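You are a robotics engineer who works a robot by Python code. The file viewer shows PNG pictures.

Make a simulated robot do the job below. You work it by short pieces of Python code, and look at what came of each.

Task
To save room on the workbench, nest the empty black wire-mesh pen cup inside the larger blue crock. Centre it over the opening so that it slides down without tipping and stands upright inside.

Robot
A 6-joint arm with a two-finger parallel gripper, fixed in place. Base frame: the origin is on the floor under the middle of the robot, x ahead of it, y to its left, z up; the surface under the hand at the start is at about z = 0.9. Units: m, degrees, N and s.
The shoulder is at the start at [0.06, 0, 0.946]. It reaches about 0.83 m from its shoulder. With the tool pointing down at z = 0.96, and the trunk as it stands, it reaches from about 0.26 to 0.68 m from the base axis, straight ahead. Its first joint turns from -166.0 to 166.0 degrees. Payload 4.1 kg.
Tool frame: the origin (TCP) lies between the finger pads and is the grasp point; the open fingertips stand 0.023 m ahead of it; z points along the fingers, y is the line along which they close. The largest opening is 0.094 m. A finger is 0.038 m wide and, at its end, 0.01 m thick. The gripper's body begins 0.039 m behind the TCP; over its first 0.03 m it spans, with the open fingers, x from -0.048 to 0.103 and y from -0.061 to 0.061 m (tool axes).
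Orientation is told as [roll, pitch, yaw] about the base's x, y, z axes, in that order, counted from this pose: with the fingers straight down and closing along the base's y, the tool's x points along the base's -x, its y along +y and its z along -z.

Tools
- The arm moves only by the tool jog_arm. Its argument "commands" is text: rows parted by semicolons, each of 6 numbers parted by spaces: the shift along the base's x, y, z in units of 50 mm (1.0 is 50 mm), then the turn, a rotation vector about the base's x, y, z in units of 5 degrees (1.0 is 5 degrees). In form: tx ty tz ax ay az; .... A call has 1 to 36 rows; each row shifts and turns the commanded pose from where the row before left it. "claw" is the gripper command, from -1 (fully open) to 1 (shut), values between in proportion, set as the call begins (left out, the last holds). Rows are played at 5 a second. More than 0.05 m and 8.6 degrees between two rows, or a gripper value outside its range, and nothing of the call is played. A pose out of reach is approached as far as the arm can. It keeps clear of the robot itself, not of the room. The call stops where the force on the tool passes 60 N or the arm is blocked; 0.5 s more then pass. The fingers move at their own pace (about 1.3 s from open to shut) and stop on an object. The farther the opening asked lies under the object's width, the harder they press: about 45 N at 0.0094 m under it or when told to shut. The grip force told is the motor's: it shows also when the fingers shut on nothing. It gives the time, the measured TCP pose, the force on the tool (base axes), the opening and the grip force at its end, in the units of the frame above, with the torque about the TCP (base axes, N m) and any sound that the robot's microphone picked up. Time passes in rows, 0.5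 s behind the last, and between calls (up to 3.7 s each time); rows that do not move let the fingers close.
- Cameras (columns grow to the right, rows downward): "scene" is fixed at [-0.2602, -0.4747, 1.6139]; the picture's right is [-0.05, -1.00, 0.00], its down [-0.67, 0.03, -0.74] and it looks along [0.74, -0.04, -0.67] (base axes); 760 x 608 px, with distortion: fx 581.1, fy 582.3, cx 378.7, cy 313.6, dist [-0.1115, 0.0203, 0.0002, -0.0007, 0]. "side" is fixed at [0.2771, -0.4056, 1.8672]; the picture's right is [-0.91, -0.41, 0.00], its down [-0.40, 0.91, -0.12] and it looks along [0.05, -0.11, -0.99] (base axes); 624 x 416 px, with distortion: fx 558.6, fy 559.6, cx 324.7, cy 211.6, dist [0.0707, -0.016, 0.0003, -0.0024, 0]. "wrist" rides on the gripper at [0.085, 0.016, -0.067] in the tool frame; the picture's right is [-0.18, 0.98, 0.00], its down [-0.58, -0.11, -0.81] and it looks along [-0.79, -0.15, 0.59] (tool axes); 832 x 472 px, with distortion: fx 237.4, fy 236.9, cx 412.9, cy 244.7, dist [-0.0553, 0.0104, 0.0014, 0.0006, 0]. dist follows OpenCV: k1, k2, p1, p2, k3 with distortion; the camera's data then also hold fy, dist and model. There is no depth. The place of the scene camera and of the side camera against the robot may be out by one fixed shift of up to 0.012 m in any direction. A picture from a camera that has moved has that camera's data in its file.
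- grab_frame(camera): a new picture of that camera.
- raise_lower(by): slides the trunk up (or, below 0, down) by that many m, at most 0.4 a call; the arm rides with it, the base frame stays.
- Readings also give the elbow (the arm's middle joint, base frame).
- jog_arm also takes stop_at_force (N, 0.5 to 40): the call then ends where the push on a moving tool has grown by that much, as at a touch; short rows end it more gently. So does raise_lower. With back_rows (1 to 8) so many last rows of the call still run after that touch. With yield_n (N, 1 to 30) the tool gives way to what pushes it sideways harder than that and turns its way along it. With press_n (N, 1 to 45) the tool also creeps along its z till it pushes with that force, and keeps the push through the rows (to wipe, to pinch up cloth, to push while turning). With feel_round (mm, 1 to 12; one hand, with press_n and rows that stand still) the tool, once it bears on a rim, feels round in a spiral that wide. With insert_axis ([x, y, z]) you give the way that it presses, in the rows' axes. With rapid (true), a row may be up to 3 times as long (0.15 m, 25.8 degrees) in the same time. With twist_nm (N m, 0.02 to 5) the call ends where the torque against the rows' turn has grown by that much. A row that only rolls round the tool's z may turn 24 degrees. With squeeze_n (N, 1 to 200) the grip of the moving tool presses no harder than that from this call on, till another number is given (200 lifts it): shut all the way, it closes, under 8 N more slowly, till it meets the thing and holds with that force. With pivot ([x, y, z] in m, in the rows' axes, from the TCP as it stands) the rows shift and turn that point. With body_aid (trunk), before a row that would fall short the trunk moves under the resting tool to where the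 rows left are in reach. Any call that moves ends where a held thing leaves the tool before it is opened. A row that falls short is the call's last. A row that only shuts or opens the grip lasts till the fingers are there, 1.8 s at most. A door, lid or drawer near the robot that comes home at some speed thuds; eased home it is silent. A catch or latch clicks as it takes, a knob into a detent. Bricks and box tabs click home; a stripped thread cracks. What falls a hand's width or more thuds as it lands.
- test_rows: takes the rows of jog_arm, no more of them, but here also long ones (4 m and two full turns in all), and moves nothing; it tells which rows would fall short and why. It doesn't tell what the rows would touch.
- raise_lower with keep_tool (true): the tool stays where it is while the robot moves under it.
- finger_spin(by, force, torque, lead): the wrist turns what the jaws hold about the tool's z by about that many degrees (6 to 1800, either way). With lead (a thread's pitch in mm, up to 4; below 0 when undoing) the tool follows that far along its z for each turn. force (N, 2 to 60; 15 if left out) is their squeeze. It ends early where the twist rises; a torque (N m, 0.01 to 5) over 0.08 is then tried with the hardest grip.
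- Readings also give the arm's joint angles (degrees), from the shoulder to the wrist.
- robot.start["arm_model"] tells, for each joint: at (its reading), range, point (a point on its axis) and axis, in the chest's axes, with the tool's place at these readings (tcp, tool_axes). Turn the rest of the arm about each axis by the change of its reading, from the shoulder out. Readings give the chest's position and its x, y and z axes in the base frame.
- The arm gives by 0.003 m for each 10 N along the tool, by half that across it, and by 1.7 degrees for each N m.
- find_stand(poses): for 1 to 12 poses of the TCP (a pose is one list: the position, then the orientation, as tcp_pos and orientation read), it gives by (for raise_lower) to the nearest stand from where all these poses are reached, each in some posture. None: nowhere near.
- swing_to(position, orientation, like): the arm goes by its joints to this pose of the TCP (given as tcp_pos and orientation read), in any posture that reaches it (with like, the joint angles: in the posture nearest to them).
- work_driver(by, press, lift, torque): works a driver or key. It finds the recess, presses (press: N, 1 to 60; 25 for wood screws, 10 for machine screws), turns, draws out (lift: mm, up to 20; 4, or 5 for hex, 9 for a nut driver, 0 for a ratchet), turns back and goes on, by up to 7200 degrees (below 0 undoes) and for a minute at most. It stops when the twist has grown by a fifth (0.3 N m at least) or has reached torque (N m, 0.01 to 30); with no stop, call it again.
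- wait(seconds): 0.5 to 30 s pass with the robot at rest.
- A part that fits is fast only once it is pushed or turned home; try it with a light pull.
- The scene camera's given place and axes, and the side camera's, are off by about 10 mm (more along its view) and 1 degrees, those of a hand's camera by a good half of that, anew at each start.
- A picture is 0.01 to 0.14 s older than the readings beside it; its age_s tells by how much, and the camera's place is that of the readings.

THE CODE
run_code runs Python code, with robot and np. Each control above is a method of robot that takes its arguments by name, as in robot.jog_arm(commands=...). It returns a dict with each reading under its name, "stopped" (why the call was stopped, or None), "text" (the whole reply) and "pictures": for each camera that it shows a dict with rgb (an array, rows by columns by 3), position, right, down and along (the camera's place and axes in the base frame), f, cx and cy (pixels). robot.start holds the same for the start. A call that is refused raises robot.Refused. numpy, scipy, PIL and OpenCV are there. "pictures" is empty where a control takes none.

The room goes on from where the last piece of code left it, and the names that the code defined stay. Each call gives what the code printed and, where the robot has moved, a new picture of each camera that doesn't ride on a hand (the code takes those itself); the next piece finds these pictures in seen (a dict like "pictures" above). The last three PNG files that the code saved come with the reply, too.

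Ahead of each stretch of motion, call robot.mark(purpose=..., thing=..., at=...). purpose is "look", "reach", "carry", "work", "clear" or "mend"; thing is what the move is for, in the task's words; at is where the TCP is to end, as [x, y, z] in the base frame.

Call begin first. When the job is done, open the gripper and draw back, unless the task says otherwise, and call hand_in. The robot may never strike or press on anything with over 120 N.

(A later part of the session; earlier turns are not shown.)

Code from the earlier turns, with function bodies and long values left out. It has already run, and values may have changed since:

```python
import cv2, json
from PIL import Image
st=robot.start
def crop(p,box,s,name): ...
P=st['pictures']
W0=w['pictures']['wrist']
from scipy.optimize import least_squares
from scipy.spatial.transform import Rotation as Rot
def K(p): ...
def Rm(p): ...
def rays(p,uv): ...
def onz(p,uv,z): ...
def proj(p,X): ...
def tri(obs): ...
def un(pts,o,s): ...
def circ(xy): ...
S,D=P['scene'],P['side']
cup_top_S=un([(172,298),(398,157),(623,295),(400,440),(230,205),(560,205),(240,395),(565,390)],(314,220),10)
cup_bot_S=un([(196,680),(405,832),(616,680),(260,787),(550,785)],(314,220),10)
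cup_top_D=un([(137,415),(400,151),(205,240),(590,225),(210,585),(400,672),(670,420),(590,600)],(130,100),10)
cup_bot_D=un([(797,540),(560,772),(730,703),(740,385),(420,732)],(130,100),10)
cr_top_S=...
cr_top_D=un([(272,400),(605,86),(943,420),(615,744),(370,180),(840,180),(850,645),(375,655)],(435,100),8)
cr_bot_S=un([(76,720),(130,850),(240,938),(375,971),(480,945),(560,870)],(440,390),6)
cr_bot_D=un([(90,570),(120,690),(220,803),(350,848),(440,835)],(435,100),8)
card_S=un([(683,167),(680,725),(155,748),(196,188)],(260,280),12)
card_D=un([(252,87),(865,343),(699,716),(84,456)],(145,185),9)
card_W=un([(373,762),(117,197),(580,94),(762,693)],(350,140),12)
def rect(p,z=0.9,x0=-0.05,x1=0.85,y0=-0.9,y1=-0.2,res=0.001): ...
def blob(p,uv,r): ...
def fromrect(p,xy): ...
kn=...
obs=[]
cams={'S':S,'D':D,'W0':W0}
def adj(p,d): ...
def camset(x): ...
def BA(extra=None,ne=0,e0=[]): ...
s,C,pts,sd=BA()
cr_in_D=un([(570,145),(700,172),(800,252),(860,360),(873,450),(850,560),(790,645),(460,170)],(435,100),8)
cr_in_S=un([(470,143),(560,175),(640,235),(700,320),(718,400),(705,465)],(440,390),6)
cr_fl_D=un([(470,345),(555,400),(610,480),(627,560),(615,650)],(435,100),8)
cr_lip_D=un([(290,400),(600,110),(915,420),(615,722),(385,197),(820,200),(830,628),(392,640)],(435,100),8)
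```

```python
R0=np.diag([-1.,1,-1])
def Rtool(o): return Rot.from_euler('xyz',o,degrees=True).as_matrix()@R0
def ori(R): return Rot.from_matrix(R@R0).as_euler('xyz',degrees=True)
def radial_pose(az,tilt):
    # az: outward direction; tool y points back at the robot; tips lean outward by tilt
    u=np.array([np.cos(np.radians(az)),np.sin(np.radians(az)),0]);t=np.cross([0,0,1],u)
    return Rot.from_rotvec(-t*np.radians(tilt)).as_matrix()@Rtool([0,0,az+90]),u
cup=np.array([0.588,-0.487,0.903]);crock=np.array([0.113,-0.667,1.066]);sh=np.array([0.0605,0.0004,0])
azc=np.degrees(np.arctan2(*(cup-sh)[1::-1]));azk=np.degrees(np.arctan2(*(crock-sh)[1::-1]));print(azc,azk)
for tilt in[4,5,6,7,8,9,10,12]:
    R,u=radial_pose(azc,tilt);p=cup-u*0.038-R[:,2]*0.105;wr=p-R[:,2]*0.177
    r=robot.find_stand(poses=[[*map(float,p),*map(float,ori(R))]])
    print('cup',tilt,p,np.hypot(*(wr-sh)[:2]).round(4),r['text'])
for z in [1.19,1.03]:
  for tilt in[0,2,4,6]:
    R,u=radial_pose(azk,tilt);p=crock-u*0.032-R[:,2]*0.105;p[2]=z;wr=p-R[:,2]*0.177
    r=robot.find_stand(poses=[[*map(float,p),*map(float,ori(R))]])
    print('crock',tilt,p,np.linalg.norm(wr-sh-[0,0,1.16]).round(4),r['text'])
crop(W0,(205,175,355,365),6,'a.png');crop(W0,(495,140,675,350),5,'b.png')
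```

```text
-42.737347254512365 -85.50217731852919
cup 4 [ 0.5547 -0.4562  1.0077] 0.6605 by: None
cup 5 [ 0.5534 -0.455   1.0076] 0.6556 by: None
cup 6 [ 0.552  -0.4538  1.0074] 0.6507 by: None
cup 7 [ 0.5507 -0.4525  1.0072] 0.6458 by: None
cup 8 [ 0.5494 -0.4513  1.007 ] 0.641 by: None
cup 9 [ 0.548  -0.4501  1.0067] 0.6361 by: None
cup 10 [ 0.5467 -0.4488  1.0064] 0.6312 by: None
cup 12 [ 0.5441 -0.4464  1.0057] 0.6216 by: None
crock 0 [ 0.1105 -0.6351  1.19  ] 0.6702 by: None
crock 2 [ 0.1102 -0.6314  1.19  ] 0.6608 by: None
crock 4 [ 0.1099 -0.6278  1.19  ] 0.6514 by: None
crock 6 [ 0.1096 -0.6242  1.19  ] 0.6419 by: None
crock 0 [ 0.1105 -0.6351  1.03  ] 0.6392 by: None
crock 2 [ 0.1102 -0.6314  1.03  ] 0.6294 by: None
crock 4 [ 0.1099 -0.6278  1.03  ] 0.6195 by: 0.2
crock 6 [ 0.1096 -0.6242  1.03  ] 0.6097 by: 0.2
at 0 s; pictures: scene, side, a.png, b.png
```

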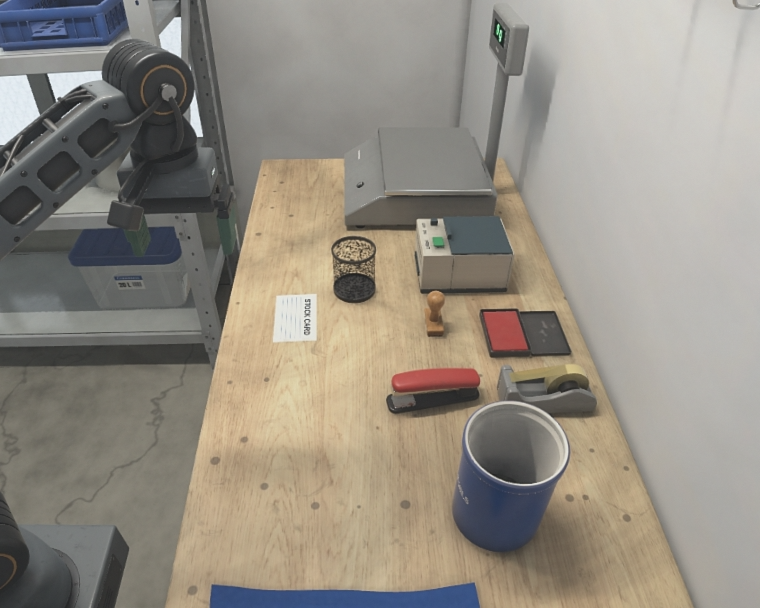

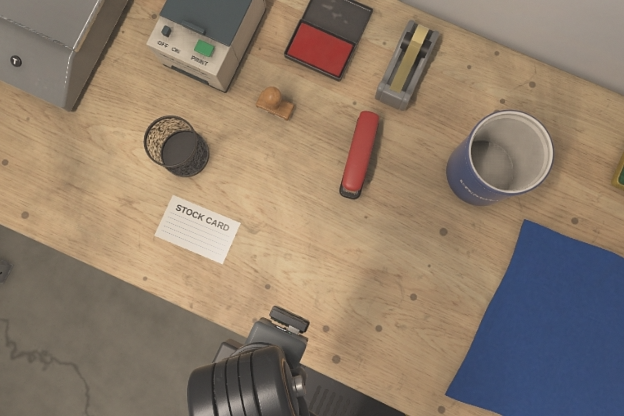

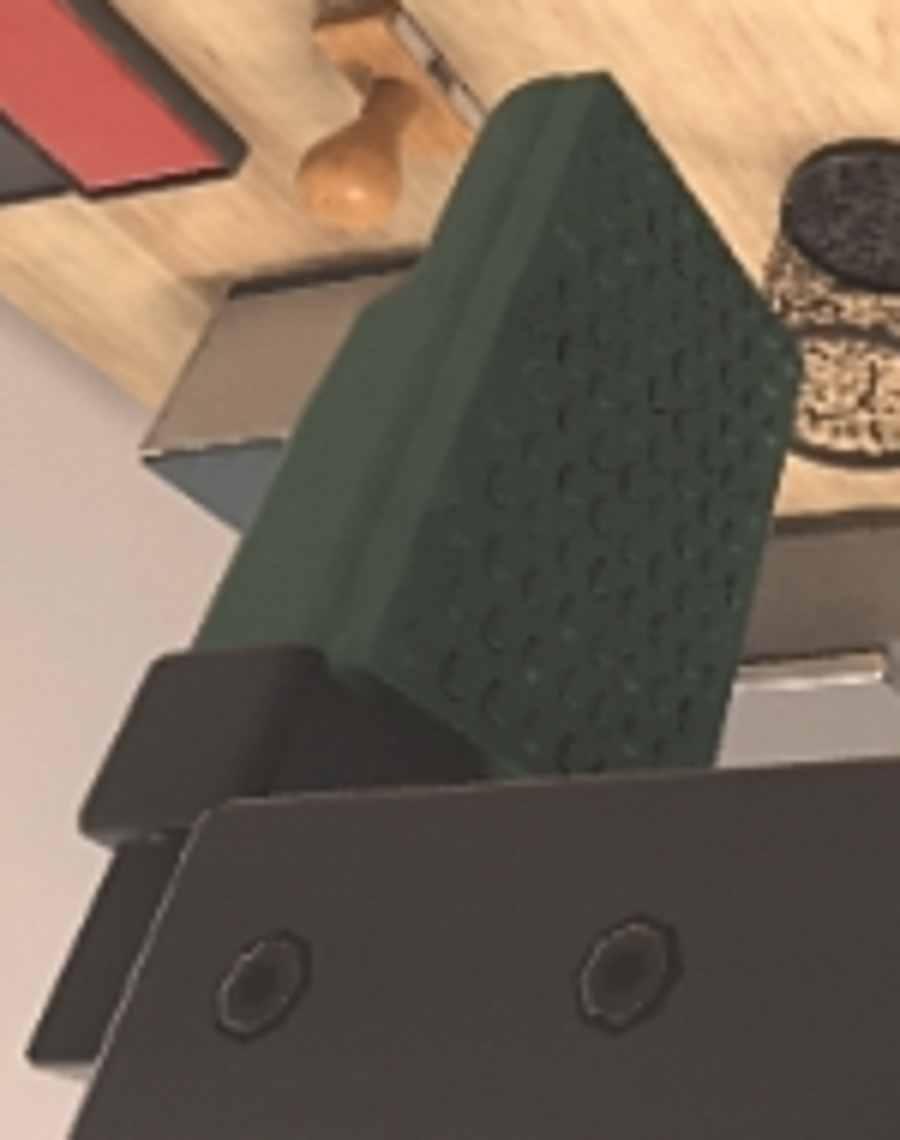

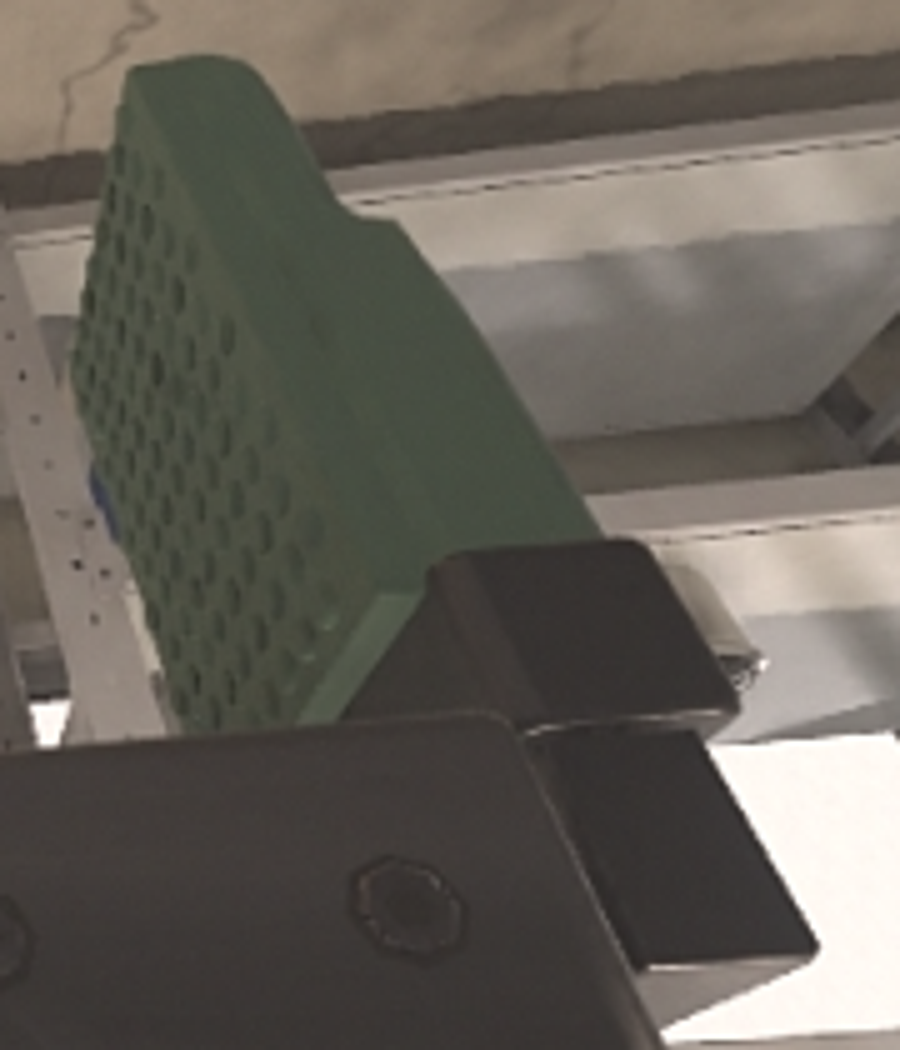

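```python
tcp0=np.array(st['tcp_pos']);Rs=Rtool(st['orientation'])
def row(dp,rv=(0,0,0)): return ' '.join('%.4f'%v for v in [*(np.array(dp)/0.05),*(np.array(rv)/5)])
def rowto(p0,Ra,p1,Rb): return row(p1-p0,Rot.from_matrix(Rb@Ra.T).as_rotvec(degrees=True))
R,u=radial_pose(azc,0)
p=sh+u*0.60+[0,0,0.80]
cmd=[rowto(tcp0,Rs,p,R)]+[row(u*0.005)]*13
r=robot.test_rows(commands=';'.join(cmd));print(r['text'])
R,u=radial_pose(azk,0)
p=sh+u*0.57+[0,0,1.18-0.214]
cmd=[rowto(tcp0,Rs,p,R)]+[row(u*0.005)]*13
r=robot.test_rows(commands=';'.join(cmd));print(r['text'])
# finger shape in tool frame
def totool(p,tcp,R):
    q=dict(p);q['position']=(np.array(p['position'])-tcp)@R
    for k in('right','down','along'):q[k]=np.array(p[k])@R
    return q
Wt=totool(W0,tcp0,Rs);print(Wt['position'])
def onplane(p,uv,ax,v):
    d=rays(p,uv);o=p['position'];return o+d*((v-o[ax])/d[:,ax])[:,None]
Lp=un([(607,72),(800,352),(368,665),(520,780),(715,765)],(205,175),6);Rp=un([(128,68),(70,370),(378,595),(298,720),(180,730)],(495,140),5)
print(onplane(Wt,Lp,1,-0.047));print(onplane(Wt,Rp,1,0.047))
Ls=un([(607,72),(520,85),(490,115),(410,280),(365,310),(300,425),(193,648),(160,660),(80,835),(28,1060),(368,665)],(205,175),6)
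Rsd=un([(128,68),(230,58),(262,80),(345,212),(395,220),(460,305),(603,535),(640,540),(738,710),(818,950),(378,595)],(495,140),5)
print(onplane(Wt,Ls,0,0.019));print(onplane(Wt,Rsd,0,0.019))
```

```text
would fall short: row 12, 13, 14 (row 12: the arm is stretched; short by 0.003 m and 0.0 degrees; no clear posture reaches the last pose from here; it does with the tool turned by [-20.0, -22.0, 0.0] degrees about the base axes; with body_aid the robot looks for a place from which the rows are in reach)
would fall short: row 13, 14 (row 13: the arm is stretched; short by 0.007 m and 0.0 degrees; the last pose is in reach with the trunk moved by 0.05 m; with body_aid the robot looks for a place from which the rows are in reach)
[ 0.0851  0.0158 -0.0666]
[[ 0.0237 -0.047   0.02  ]
 [-0.0116 -0.047   0.02  ]
 [ 0.0235 -0.047  -0.031 ]
 [ 0.0083 -0.047  -0.0317]
 [-0.0135 -0.047  -0.0216]]
[[ 0.0265  0.047   0.0158]
 [-0.0084  0.047   0.0162]
 [ 0.0267  0.047  -0.0331]
 [ 0.0119  0.047  -0.0331]
 [-0.0099  0.047  -0.0231]]
[[ 0.019  -0.0518  0.0266]
 [ 0.019  -0.0602  0.0269]
 [ 0.019  -0.0618  0.0235]
 [ 0.019  -0.062   0.005 ]
 [ 0.019  -0.0649  0.0024]
 [ 0.019  -0.0658 -0.0082]
 [ 0.019  -0.0658 -0.026 ]
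 [ 0.019  -0.0681 -0.0266]
 [ 0.019  -0.0678 -0.0383]
 [ 0.019  -0.064  -0.051 ]
 [ 0.019  -0.0516 -0.0283]]
[[ 0.019   0.051   0.0263]
 [ 0.019   0.0594  0.0257]
 [ 0.019   0.0609  0.022 ]
 [ 0.019   0.0612  0.0046]
 [ 0.019   0.0643  0.0031]
 [ 0.019   0.065  -0.0062]
 [ 0.019   0.0651 -0.0261]
 [ 0.019   0.067  -0.0267]
 [ 0.019   0.0666 -0.0381]
 [ 0.019   0.0637 -0.0508]
 [ 0.019   0.0511 -0.0288]]
at 0 s; pictures: scene, side
```

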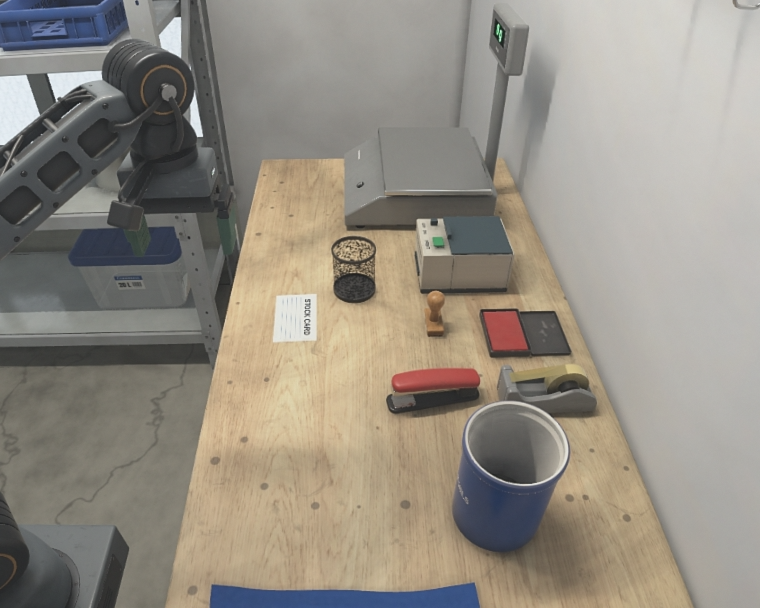

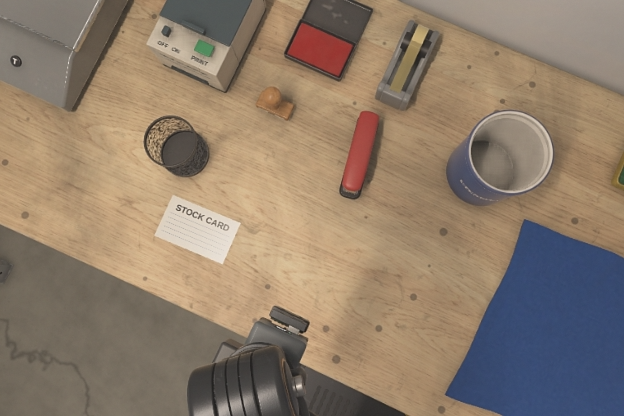

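```python
def cres(p,uv,c,z,r,sig):
    X=onz(p,uv,z);return (np.linalg.norm(X[:,:2]-c,axis=1)-r)/sig
def cpx(p,uv,c,r,ax=(0,0,1)):
    ax=np.array(ax,float);e1=np.cross(ax,[0,1,0.01]);e1/=np.linalg.norm(e1);e2=np.cross(ax,e1)
    t=np.linspace(0,2*np.pi,121)[:-1];q=proj(p,np.array(c)+r*(np.outer(np.cos(t),e1)+np.outer(np.sin(t),e2)))
    out=[]
    for u in uv:
        i=np.argmin(((0.5*(q+np.roll(q,-1,0))-u)**2).sum(1));a=q[i];b=q[(i+1)%120];d=(b-a)/np.linalg.norm(b-a)
        out.append(d[0]*(u-a)[1]-d[1]*(u-a)[0])
    return np.array(out)
# mid-line of cup rim bead
cupm_S=un([(183,298),(398,172),(612,295),(400,425),(240,215),(553,215),(248,385),(557,380)],(314,220),10)
cupm_D=un([(148,415),(400,164),(215,250),(582,233),(217,578),(400,664),(660,420),(583,593)],(130,100),10)
cupm_W=un([(290,542),(420,570),(500,630),(532,705),(490,775),(370,803),(240,783)],(320,185),12)
def ex(C,zt,e):
    w,ztop,cx,cy,cz,cr,kx,ky,kz,kr,kiz,kir=e
    T=totool(C['W0'],tcp0,Rs);r=[]
    for pp,y in[(Lp,-.047),(Rp,.047)]:
        r.append(((proj(T,[[w,y,.0228],[-w,y,.0228],[w,y,ztop]])-pp[:3])/0.8).ravel())
    for c,a in[('S',cupm_S),('D',cupm_D),('W0',cupm_W)]: r.append(cpx(C[c],a,[cx,cy,cz],cr)/.6)
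    for c,a,b in[('S',cr_top_S,cr_in_S),('D',cr_top_D,cr_in_D)]:
        r.append(cpx(C[c],a,[kx,ky,kz],kr)/.6);r.append(cpx(C[c],b,[kx,ky,kiz],kir)/.6)
    return np.concatenate(r)
e0=[.018,-.028,.588,-.487,.998,.04,.113,-.667,1.066,.06,1.05,.0535]
s,C,pts,sd=BA(ex,e0=e0)
print(s.x[:19],'\n',s.x[19:31],'\n',sd[18:31],np.sqrt(np.mean(s.fun**2)),np.abs(s.fun).max())
T=totool(C['W0'],tcp0,Rs);print(T['position'])
print(onplane(T,Ls,0,s.x[19]));print(onplane(T,Rsd,0,s.x[19]))
print([np.linalg.norm(pts['c%d'%i]-pts['c%d'%((i+1)%4)]) for i in range(4)])
# overlay fingers on scene
im=cv2.resize(S['rgb'][130:280,90:260],None,fx=6,fy=6,interpolation=cv2.INTER_CUBIC)
for y in(-.047,.047,-.057,.057):
  for x in(-.018,.018):
    for z in(.023,):
        q=(proj(C['S'],tcp0+Rs@[x,y,z])[0]+.5-[90,130])*6;cv2.circle(im,tuple(int(v) for v in q),3,(255,0,0),-1)
Image.fromarray(im).save('a.png')
```

```text
[ 0.0108  0.0066 -0.0036 -0.0058 -0.0058  0.0122 -0.0111  0.0033  0.013   0.0068  0.0046  0.0086  0.0001  0.0006  0.0081  0.0019 -0.0013  0.0013  0.9007] 
 [ 0.0176 -0.0275  0.5949 -0.4871  0.9945  0.0392  0.1204 -0.6692  1.0616  0.0594  1.046   0.0533] 
 [0.0058 0.0003 0.0004 0.0056 0.0034 0.0046 0.0006 0.0021 0.0058 0.0036 0.0009 0.0039 0.0009] 0.4702949486729369 1.5737242066801727
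[ 0.0782  0.0146 -0.0623]
[[ 0.0176 -0.047   0.0228]
 [ 0.0176 -0.0547  0.023 ]
 [ 0.0176 -0.0562  0.0199]
 [ 0.0176 -0.0564  0.003 ]
 [ 0.0176 -0.0591  0.0007]
 [ 0.0176 -0.0599 -0.009 ]
 [ 0.0176 -0.0599 -0.0252]
 [ 0.0176 -0.062  -0.0259]
 [ 0.0176 -0.0617 -0.0365]
 [ 0.0176 -0.0583 -0.0482]
 [ 0.0176 -0.047  -0.0274]]
[[ 0.0176  0.0469  0.0228]
 [ 0.0176  0.0547  0.0223]
 [ 0.0176  0.056   0.0189]
 [ 0.0176  0.0563  0.003 ]
 [ 0.0176  0.0591  0.0016]
 [ 0.0176  0.0599 -0.0069]
 [ 0.0176  0.06   -0.0252]
 [ 0.0176  0.0617 -0.0257]
 [ 0.0176  0.0614 -0.0361]
 [ 0.0176  0.0587 -0.0478]
 [ 0.0176  0.0471 -0.0276]]
[np.float64(0.12640013427818073), np.float64(0.07602251359711669), np.float64(0.12610351427056496), np.float64(0.0764300781908551)]
at 0 s; pictures: a.png
```

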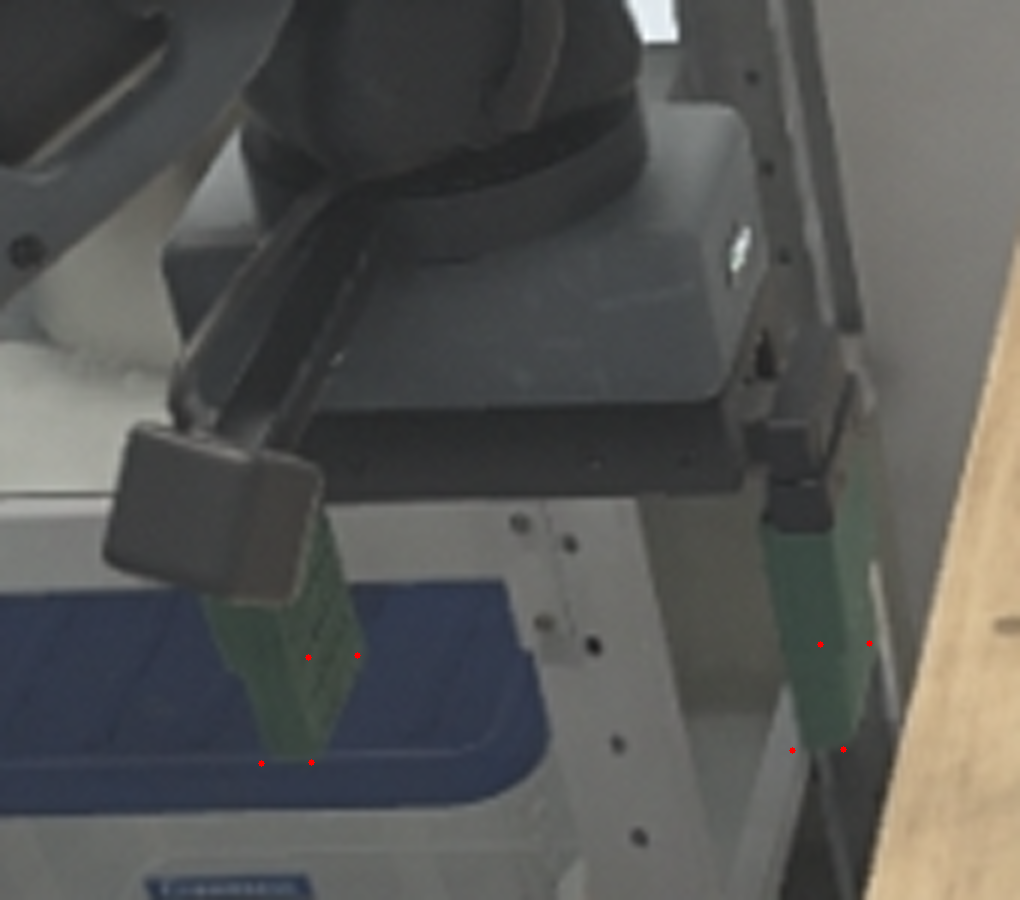

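```python
cup=np.array([0.5949,-0.4871,0.9007]);azc=np.degrees(np.arctan2(*(cup-sh)[1::-1]))
Rg,uc=radial_pose(azc,9.0)
pg=cup-uc*0.037-Rg[:,2]*(0.0955+0.023-0.014)
pre=pg-Rg[:,2]*0.05
def wd(p,R,shz=1.156): return np.linalg.norm(p-R[:,2]*0.177-sh-[0,0,shz])
print(pg,pre,wd(pg,Rg),wd(pre,Rg))
def ease(n): 
    t=np.linspace(0,1,n+1);return t*t*(3-2*t)
def rows_of(path): return ';'.join(rowto(*a,*b) for a,b in zip(path[:-1],path[1:]))
def line(p0,Ra,p1,Rb,n):
    rv=Rot.from_matrix(Rb@Ra.T).as_rotvec()
    return [(p0+(p1-p0)*t,Rot.from_rotvec(rv*t).as_matrix()@Ra) for t in ease(n)]
def pose(r): return np.array(r['tcp_pos']),Rtool(r['orientation'])
robot.mark(purpose='reach',thing='black wire-mesh pen cup',at=[float(v) for v in pg])
r=robot.raise_lower(by=0.21,keep_tool=True);print(r['text'])
if r['stopped'] is None and r['chest position'][2]>1.14:
    cmd=rows_of(line(*pose(r),pre,Rg,13))
    t=robot.test_rows(commands=cmd);print(t['text'])
    if 'would fall short: row' not in t['text']:
        r=robot.jog_arm(commands=cmd,claw=1-2*0.056/0.094);print(r['text'])
        w=robot.grab_frame(camera='wrist');W1=w['pictures']['wrist'];r1=r;Image.fromarray(W1['rgb']).resize((1664,944),Image.BICUBIC).save('w.png')
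```

```text
[ 0.5555 -0.4511  1.0039] [ 0.5497 -0.4459  1.0533] 0.6427189351999245 0.6385804721241555
time_s: 3.6
tcp_pos: [0.3006, -0.2871, 1.2372]
orientation: [0.1, -0.1, 0.1]
contact_force: [-0.4, -0.1, -0.9]
wrist_torque: [-0.03, 0.01, 0.03]
finger_gap: 0.094
grasp_force: 0.1
joint angles: [50.0, 0.7, 0.0, 104.7, 0.0, 74.6, -49.9]
elbow: [0.0868, -0.0306, 1.4676]
trunk travel left (down, up): [-0.586, 0.004]
chest position: [-0.0003, 0.0004, 1.1559]
chest axes: [[1.0, 0.0, 0.0], [0.0, 1.0, 0.0], [0.0, 0.0, 1.0]]
every row is in reach
time_s: 6.7
tcp_pos: [0.5504, -0.4455, 1.0525]
orientation: [-9.0, 0.0, 47.4]
contact_force: [0.4, -0.2, 0.5]
wrist_torque: [0.01, 0.02, 0.02]
finger_gap: 0.0559
grasp_force: 0.1
joint angles: [42.3, 64.5, 0.0, 36.9, 0.0, 69.7, -89.6]
elbow: [0.2809, -0.1996, 1.2566]
joints allow a turn about the tool's z of: [260.0, -80.0]
trunk travel left (down, up): [-0.586, 0.004]
chest position: [-0.0004, 0.0005, 1.1558]
chest axes: [[1.0, 0.0, 0.0001], [0.0, 1.0, 0.0], [-0.0001, 0.0, 1.0]]
at 7 s; pictures: scene, side, w.png
```

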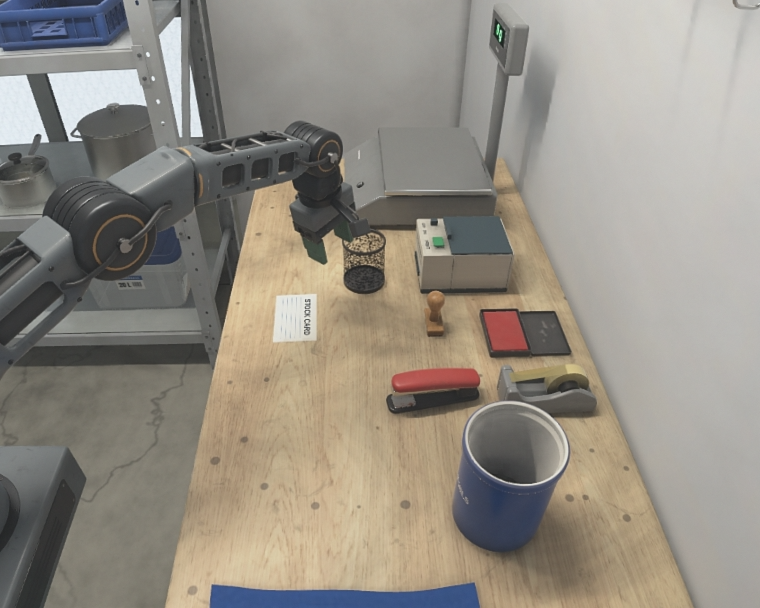

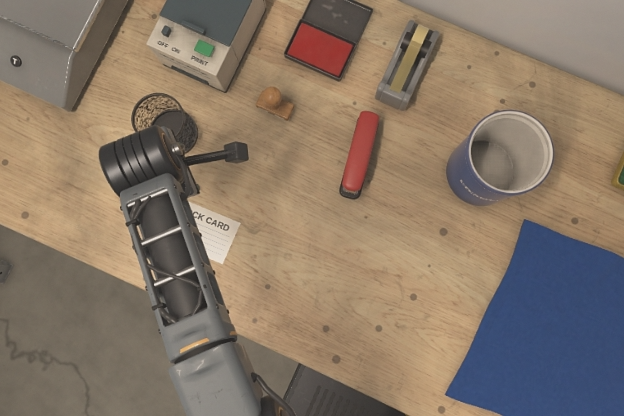

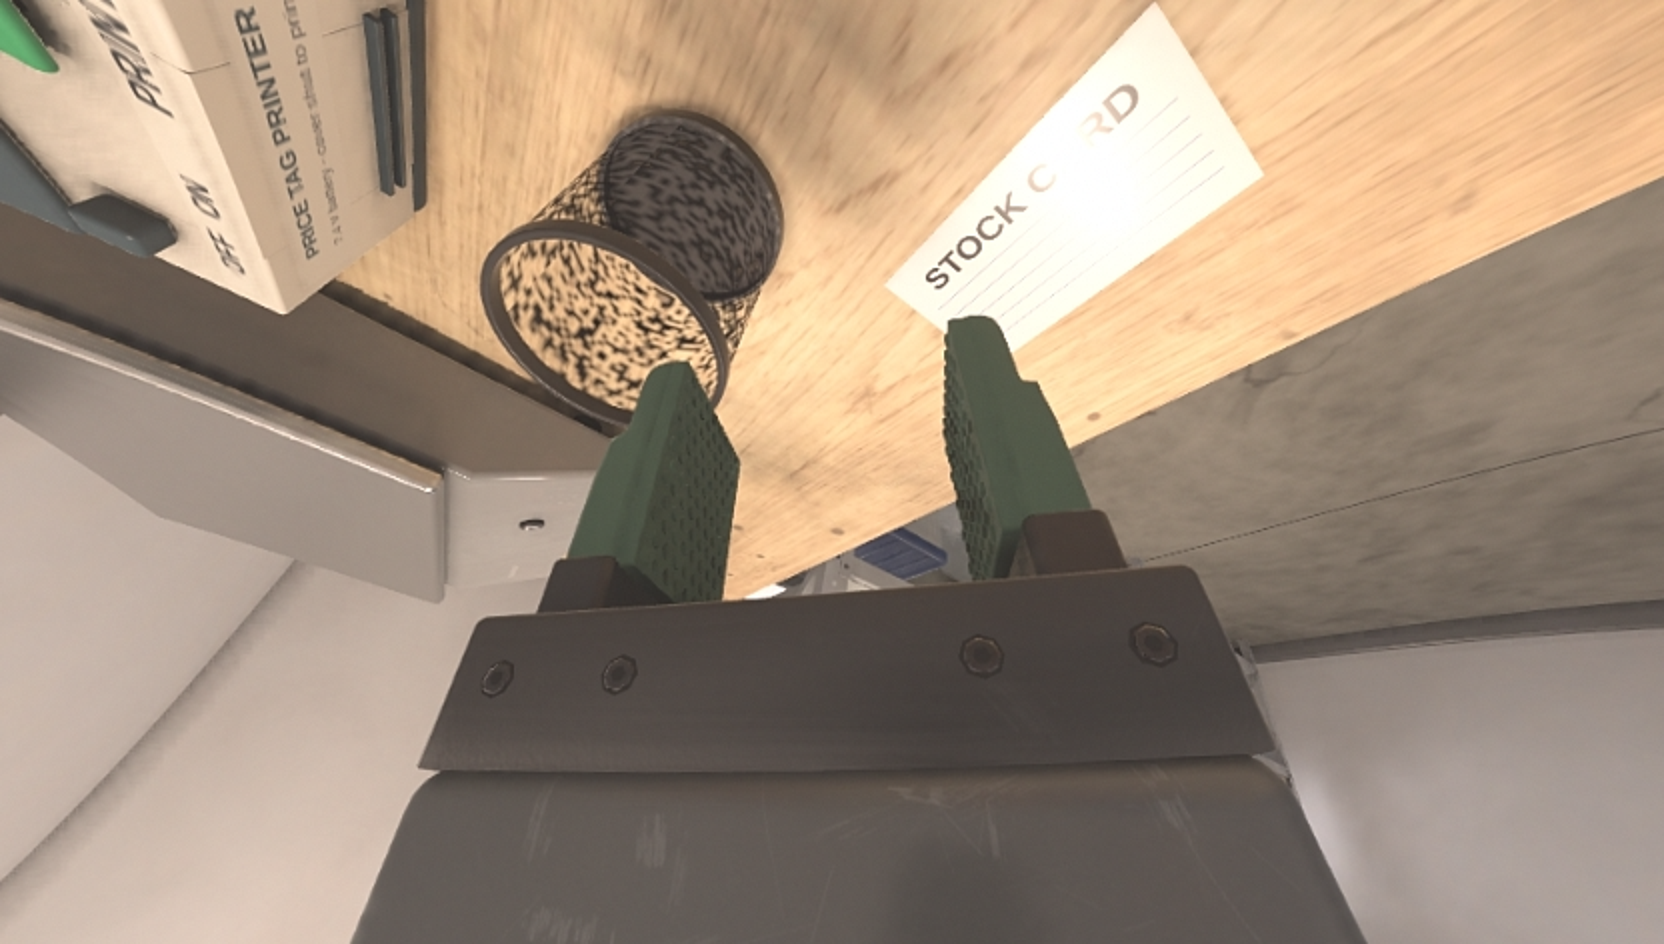

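```python
S1,D1=seen['scene'],seen['side']
w=robot.grab_frame(camera='wrist');W1=w['pictures']['wrist'];print(w['text'])
crop(S1,(324,210,404,310),10,'a.png');crop(D1,(115,80,215,170),10,'b.png');crop(W1,(230,45,400,225),6,'c.png')
```

```text
taken
at 7 s; pictures: a.png, b.png, c.png
```

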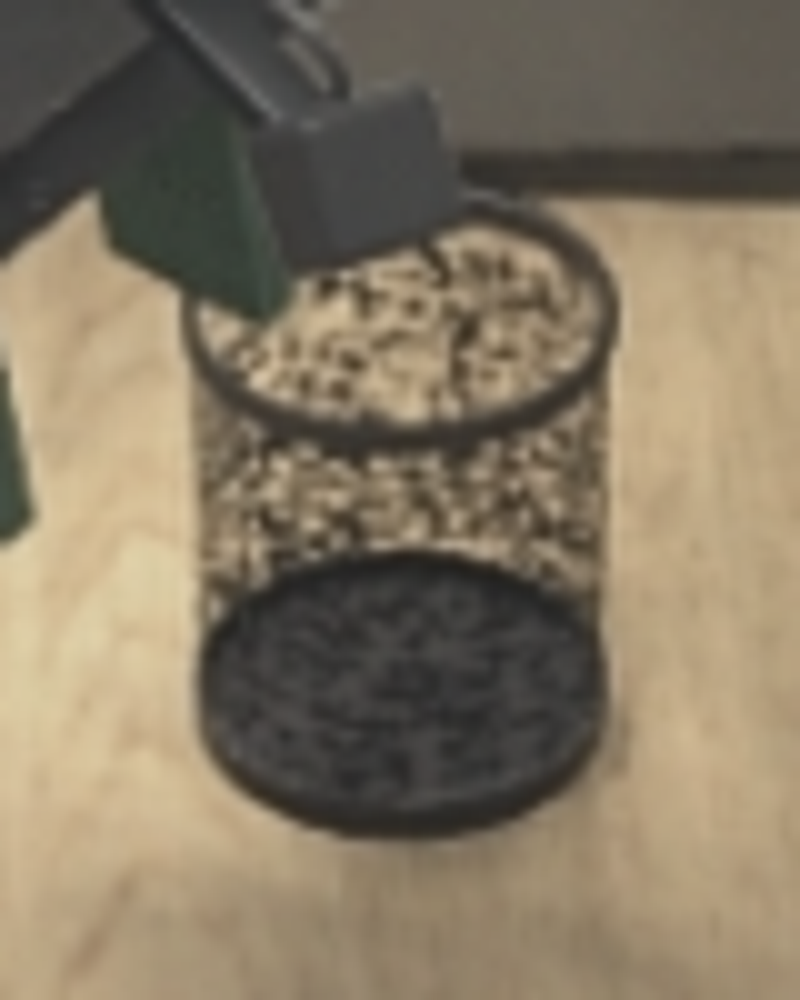

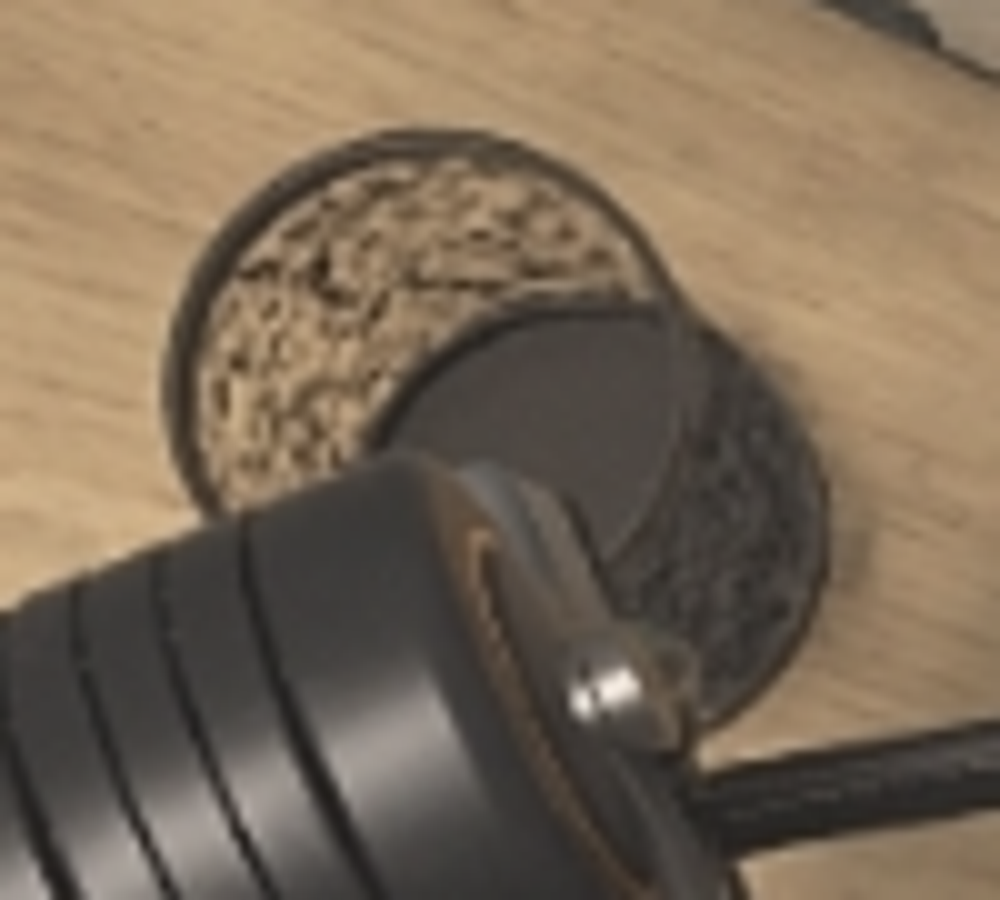

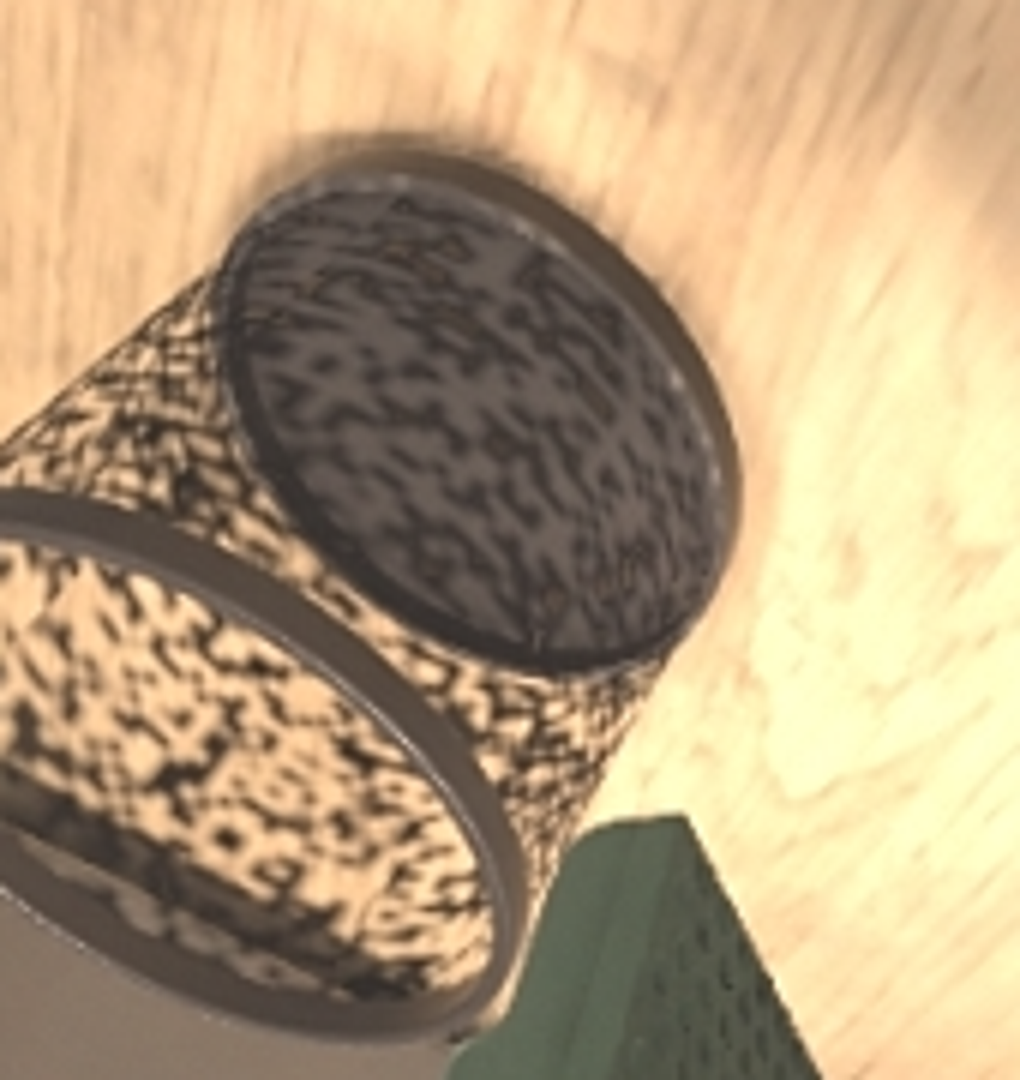

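```python
def grab(c): return robot.grab_frame(camera=c)['pictures'][c]
A=grab('wrist');rw=robot.wait(seconds=1.0);print(rw['text']);B=grab('wrist')
def diff(a,b): 
    d=np.abs(cv2.GaussianBlur(a['rgb'],(5,5),0).astype(int)-cv2.GaussianBlur(b['rgb'],(5,5),0)).max(2);return int((d>30).sum())
print(diff(W1,A),diff(A,B))
S2,D2=grab('scene'),grab('side');print(diff(S1,S2),diff(D1,D2))
Image.fromarray(B['rgb']).resize((1664,944),Image.BICUBIC).save('w.png')
```

```text
time_s: 8.1
tcp_pos: [0.5504, -0.4456, 1.0527]
orientation: [-9.0, 0.0, 47.4]
contact_force: [-0.2, 0.3, -0.2]
mean force: [0.04, 0.27, 0.32]
wrist_torque: [0.03, -0.02, 0.01]
finger_gap: 0.0559
grasp_force: 0.0
joint angles: [42.3, 64.4, 0.0, 37.0, 0.0, 69.6, -89.5]
elbow: [0.2798, -0.1995, 1.2581]
trunk travel left (down, up): [-0.586, 0.004]
chest position: [-0.0003, 0.0004, 1.1558]
chest axes: [[1.0, 0.0, 0.0], [0.0, 1.0, 0.0001], [0.0, -0.0001, 1.0]]
0 0
2016 1916
at 8 s; pictures: scene, side, w.png
```

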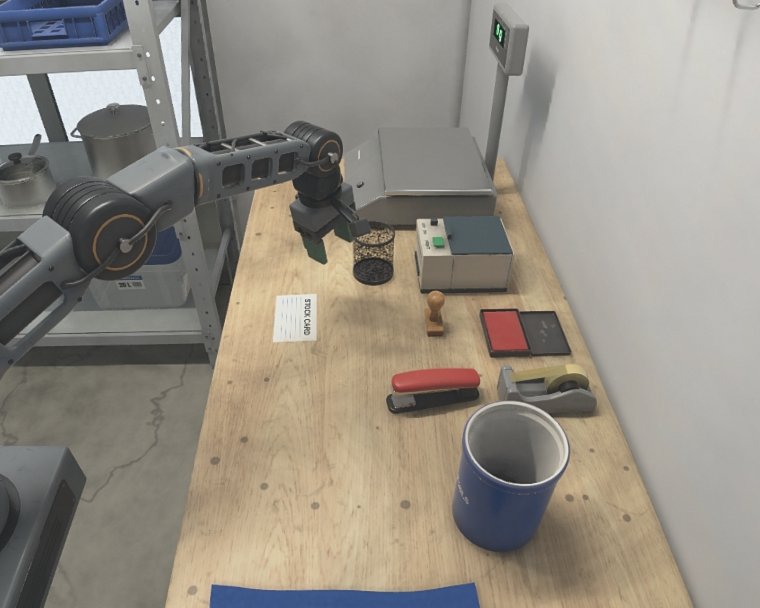

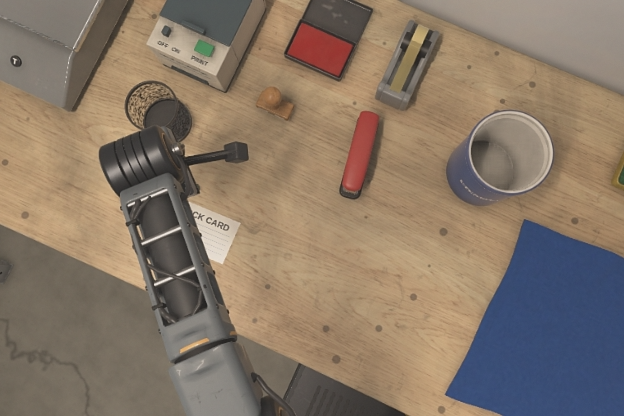

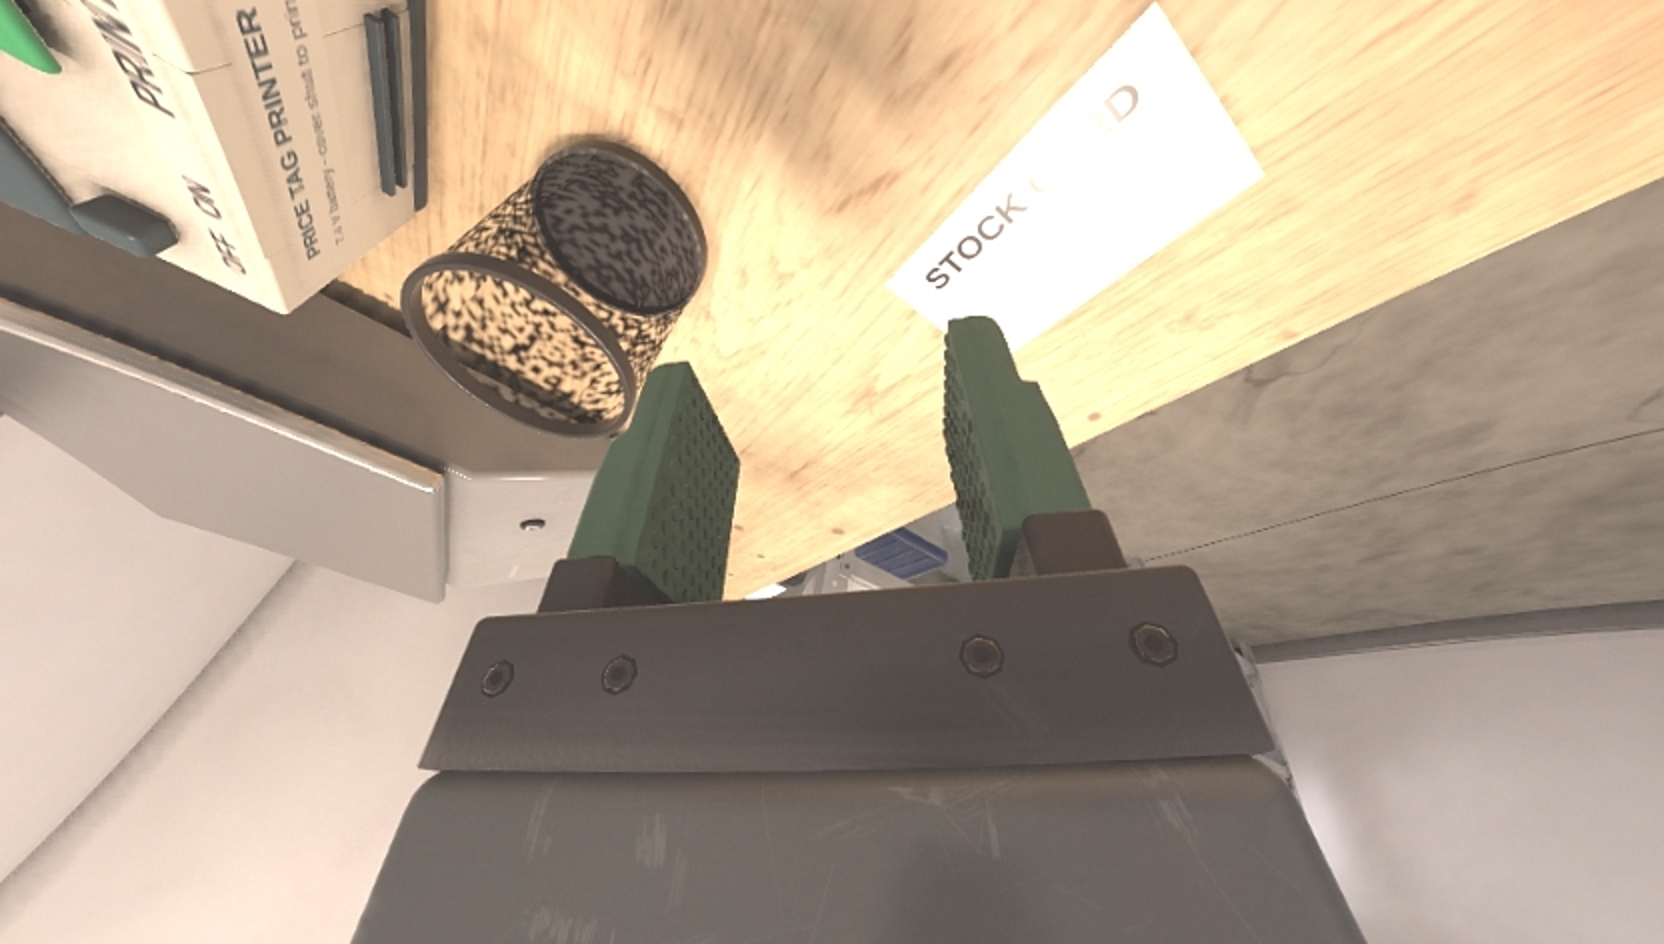

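```python
W1=B;r1=rw
crop(S2,(334,205,414,295),10,'a.png');crop(D2,(110,65,210,155),10,'b.png');crop(W1,(190,60,380,240),6,'c.png')
```

```text
at 8 s; pictures: a.png, b.png, c.png
```

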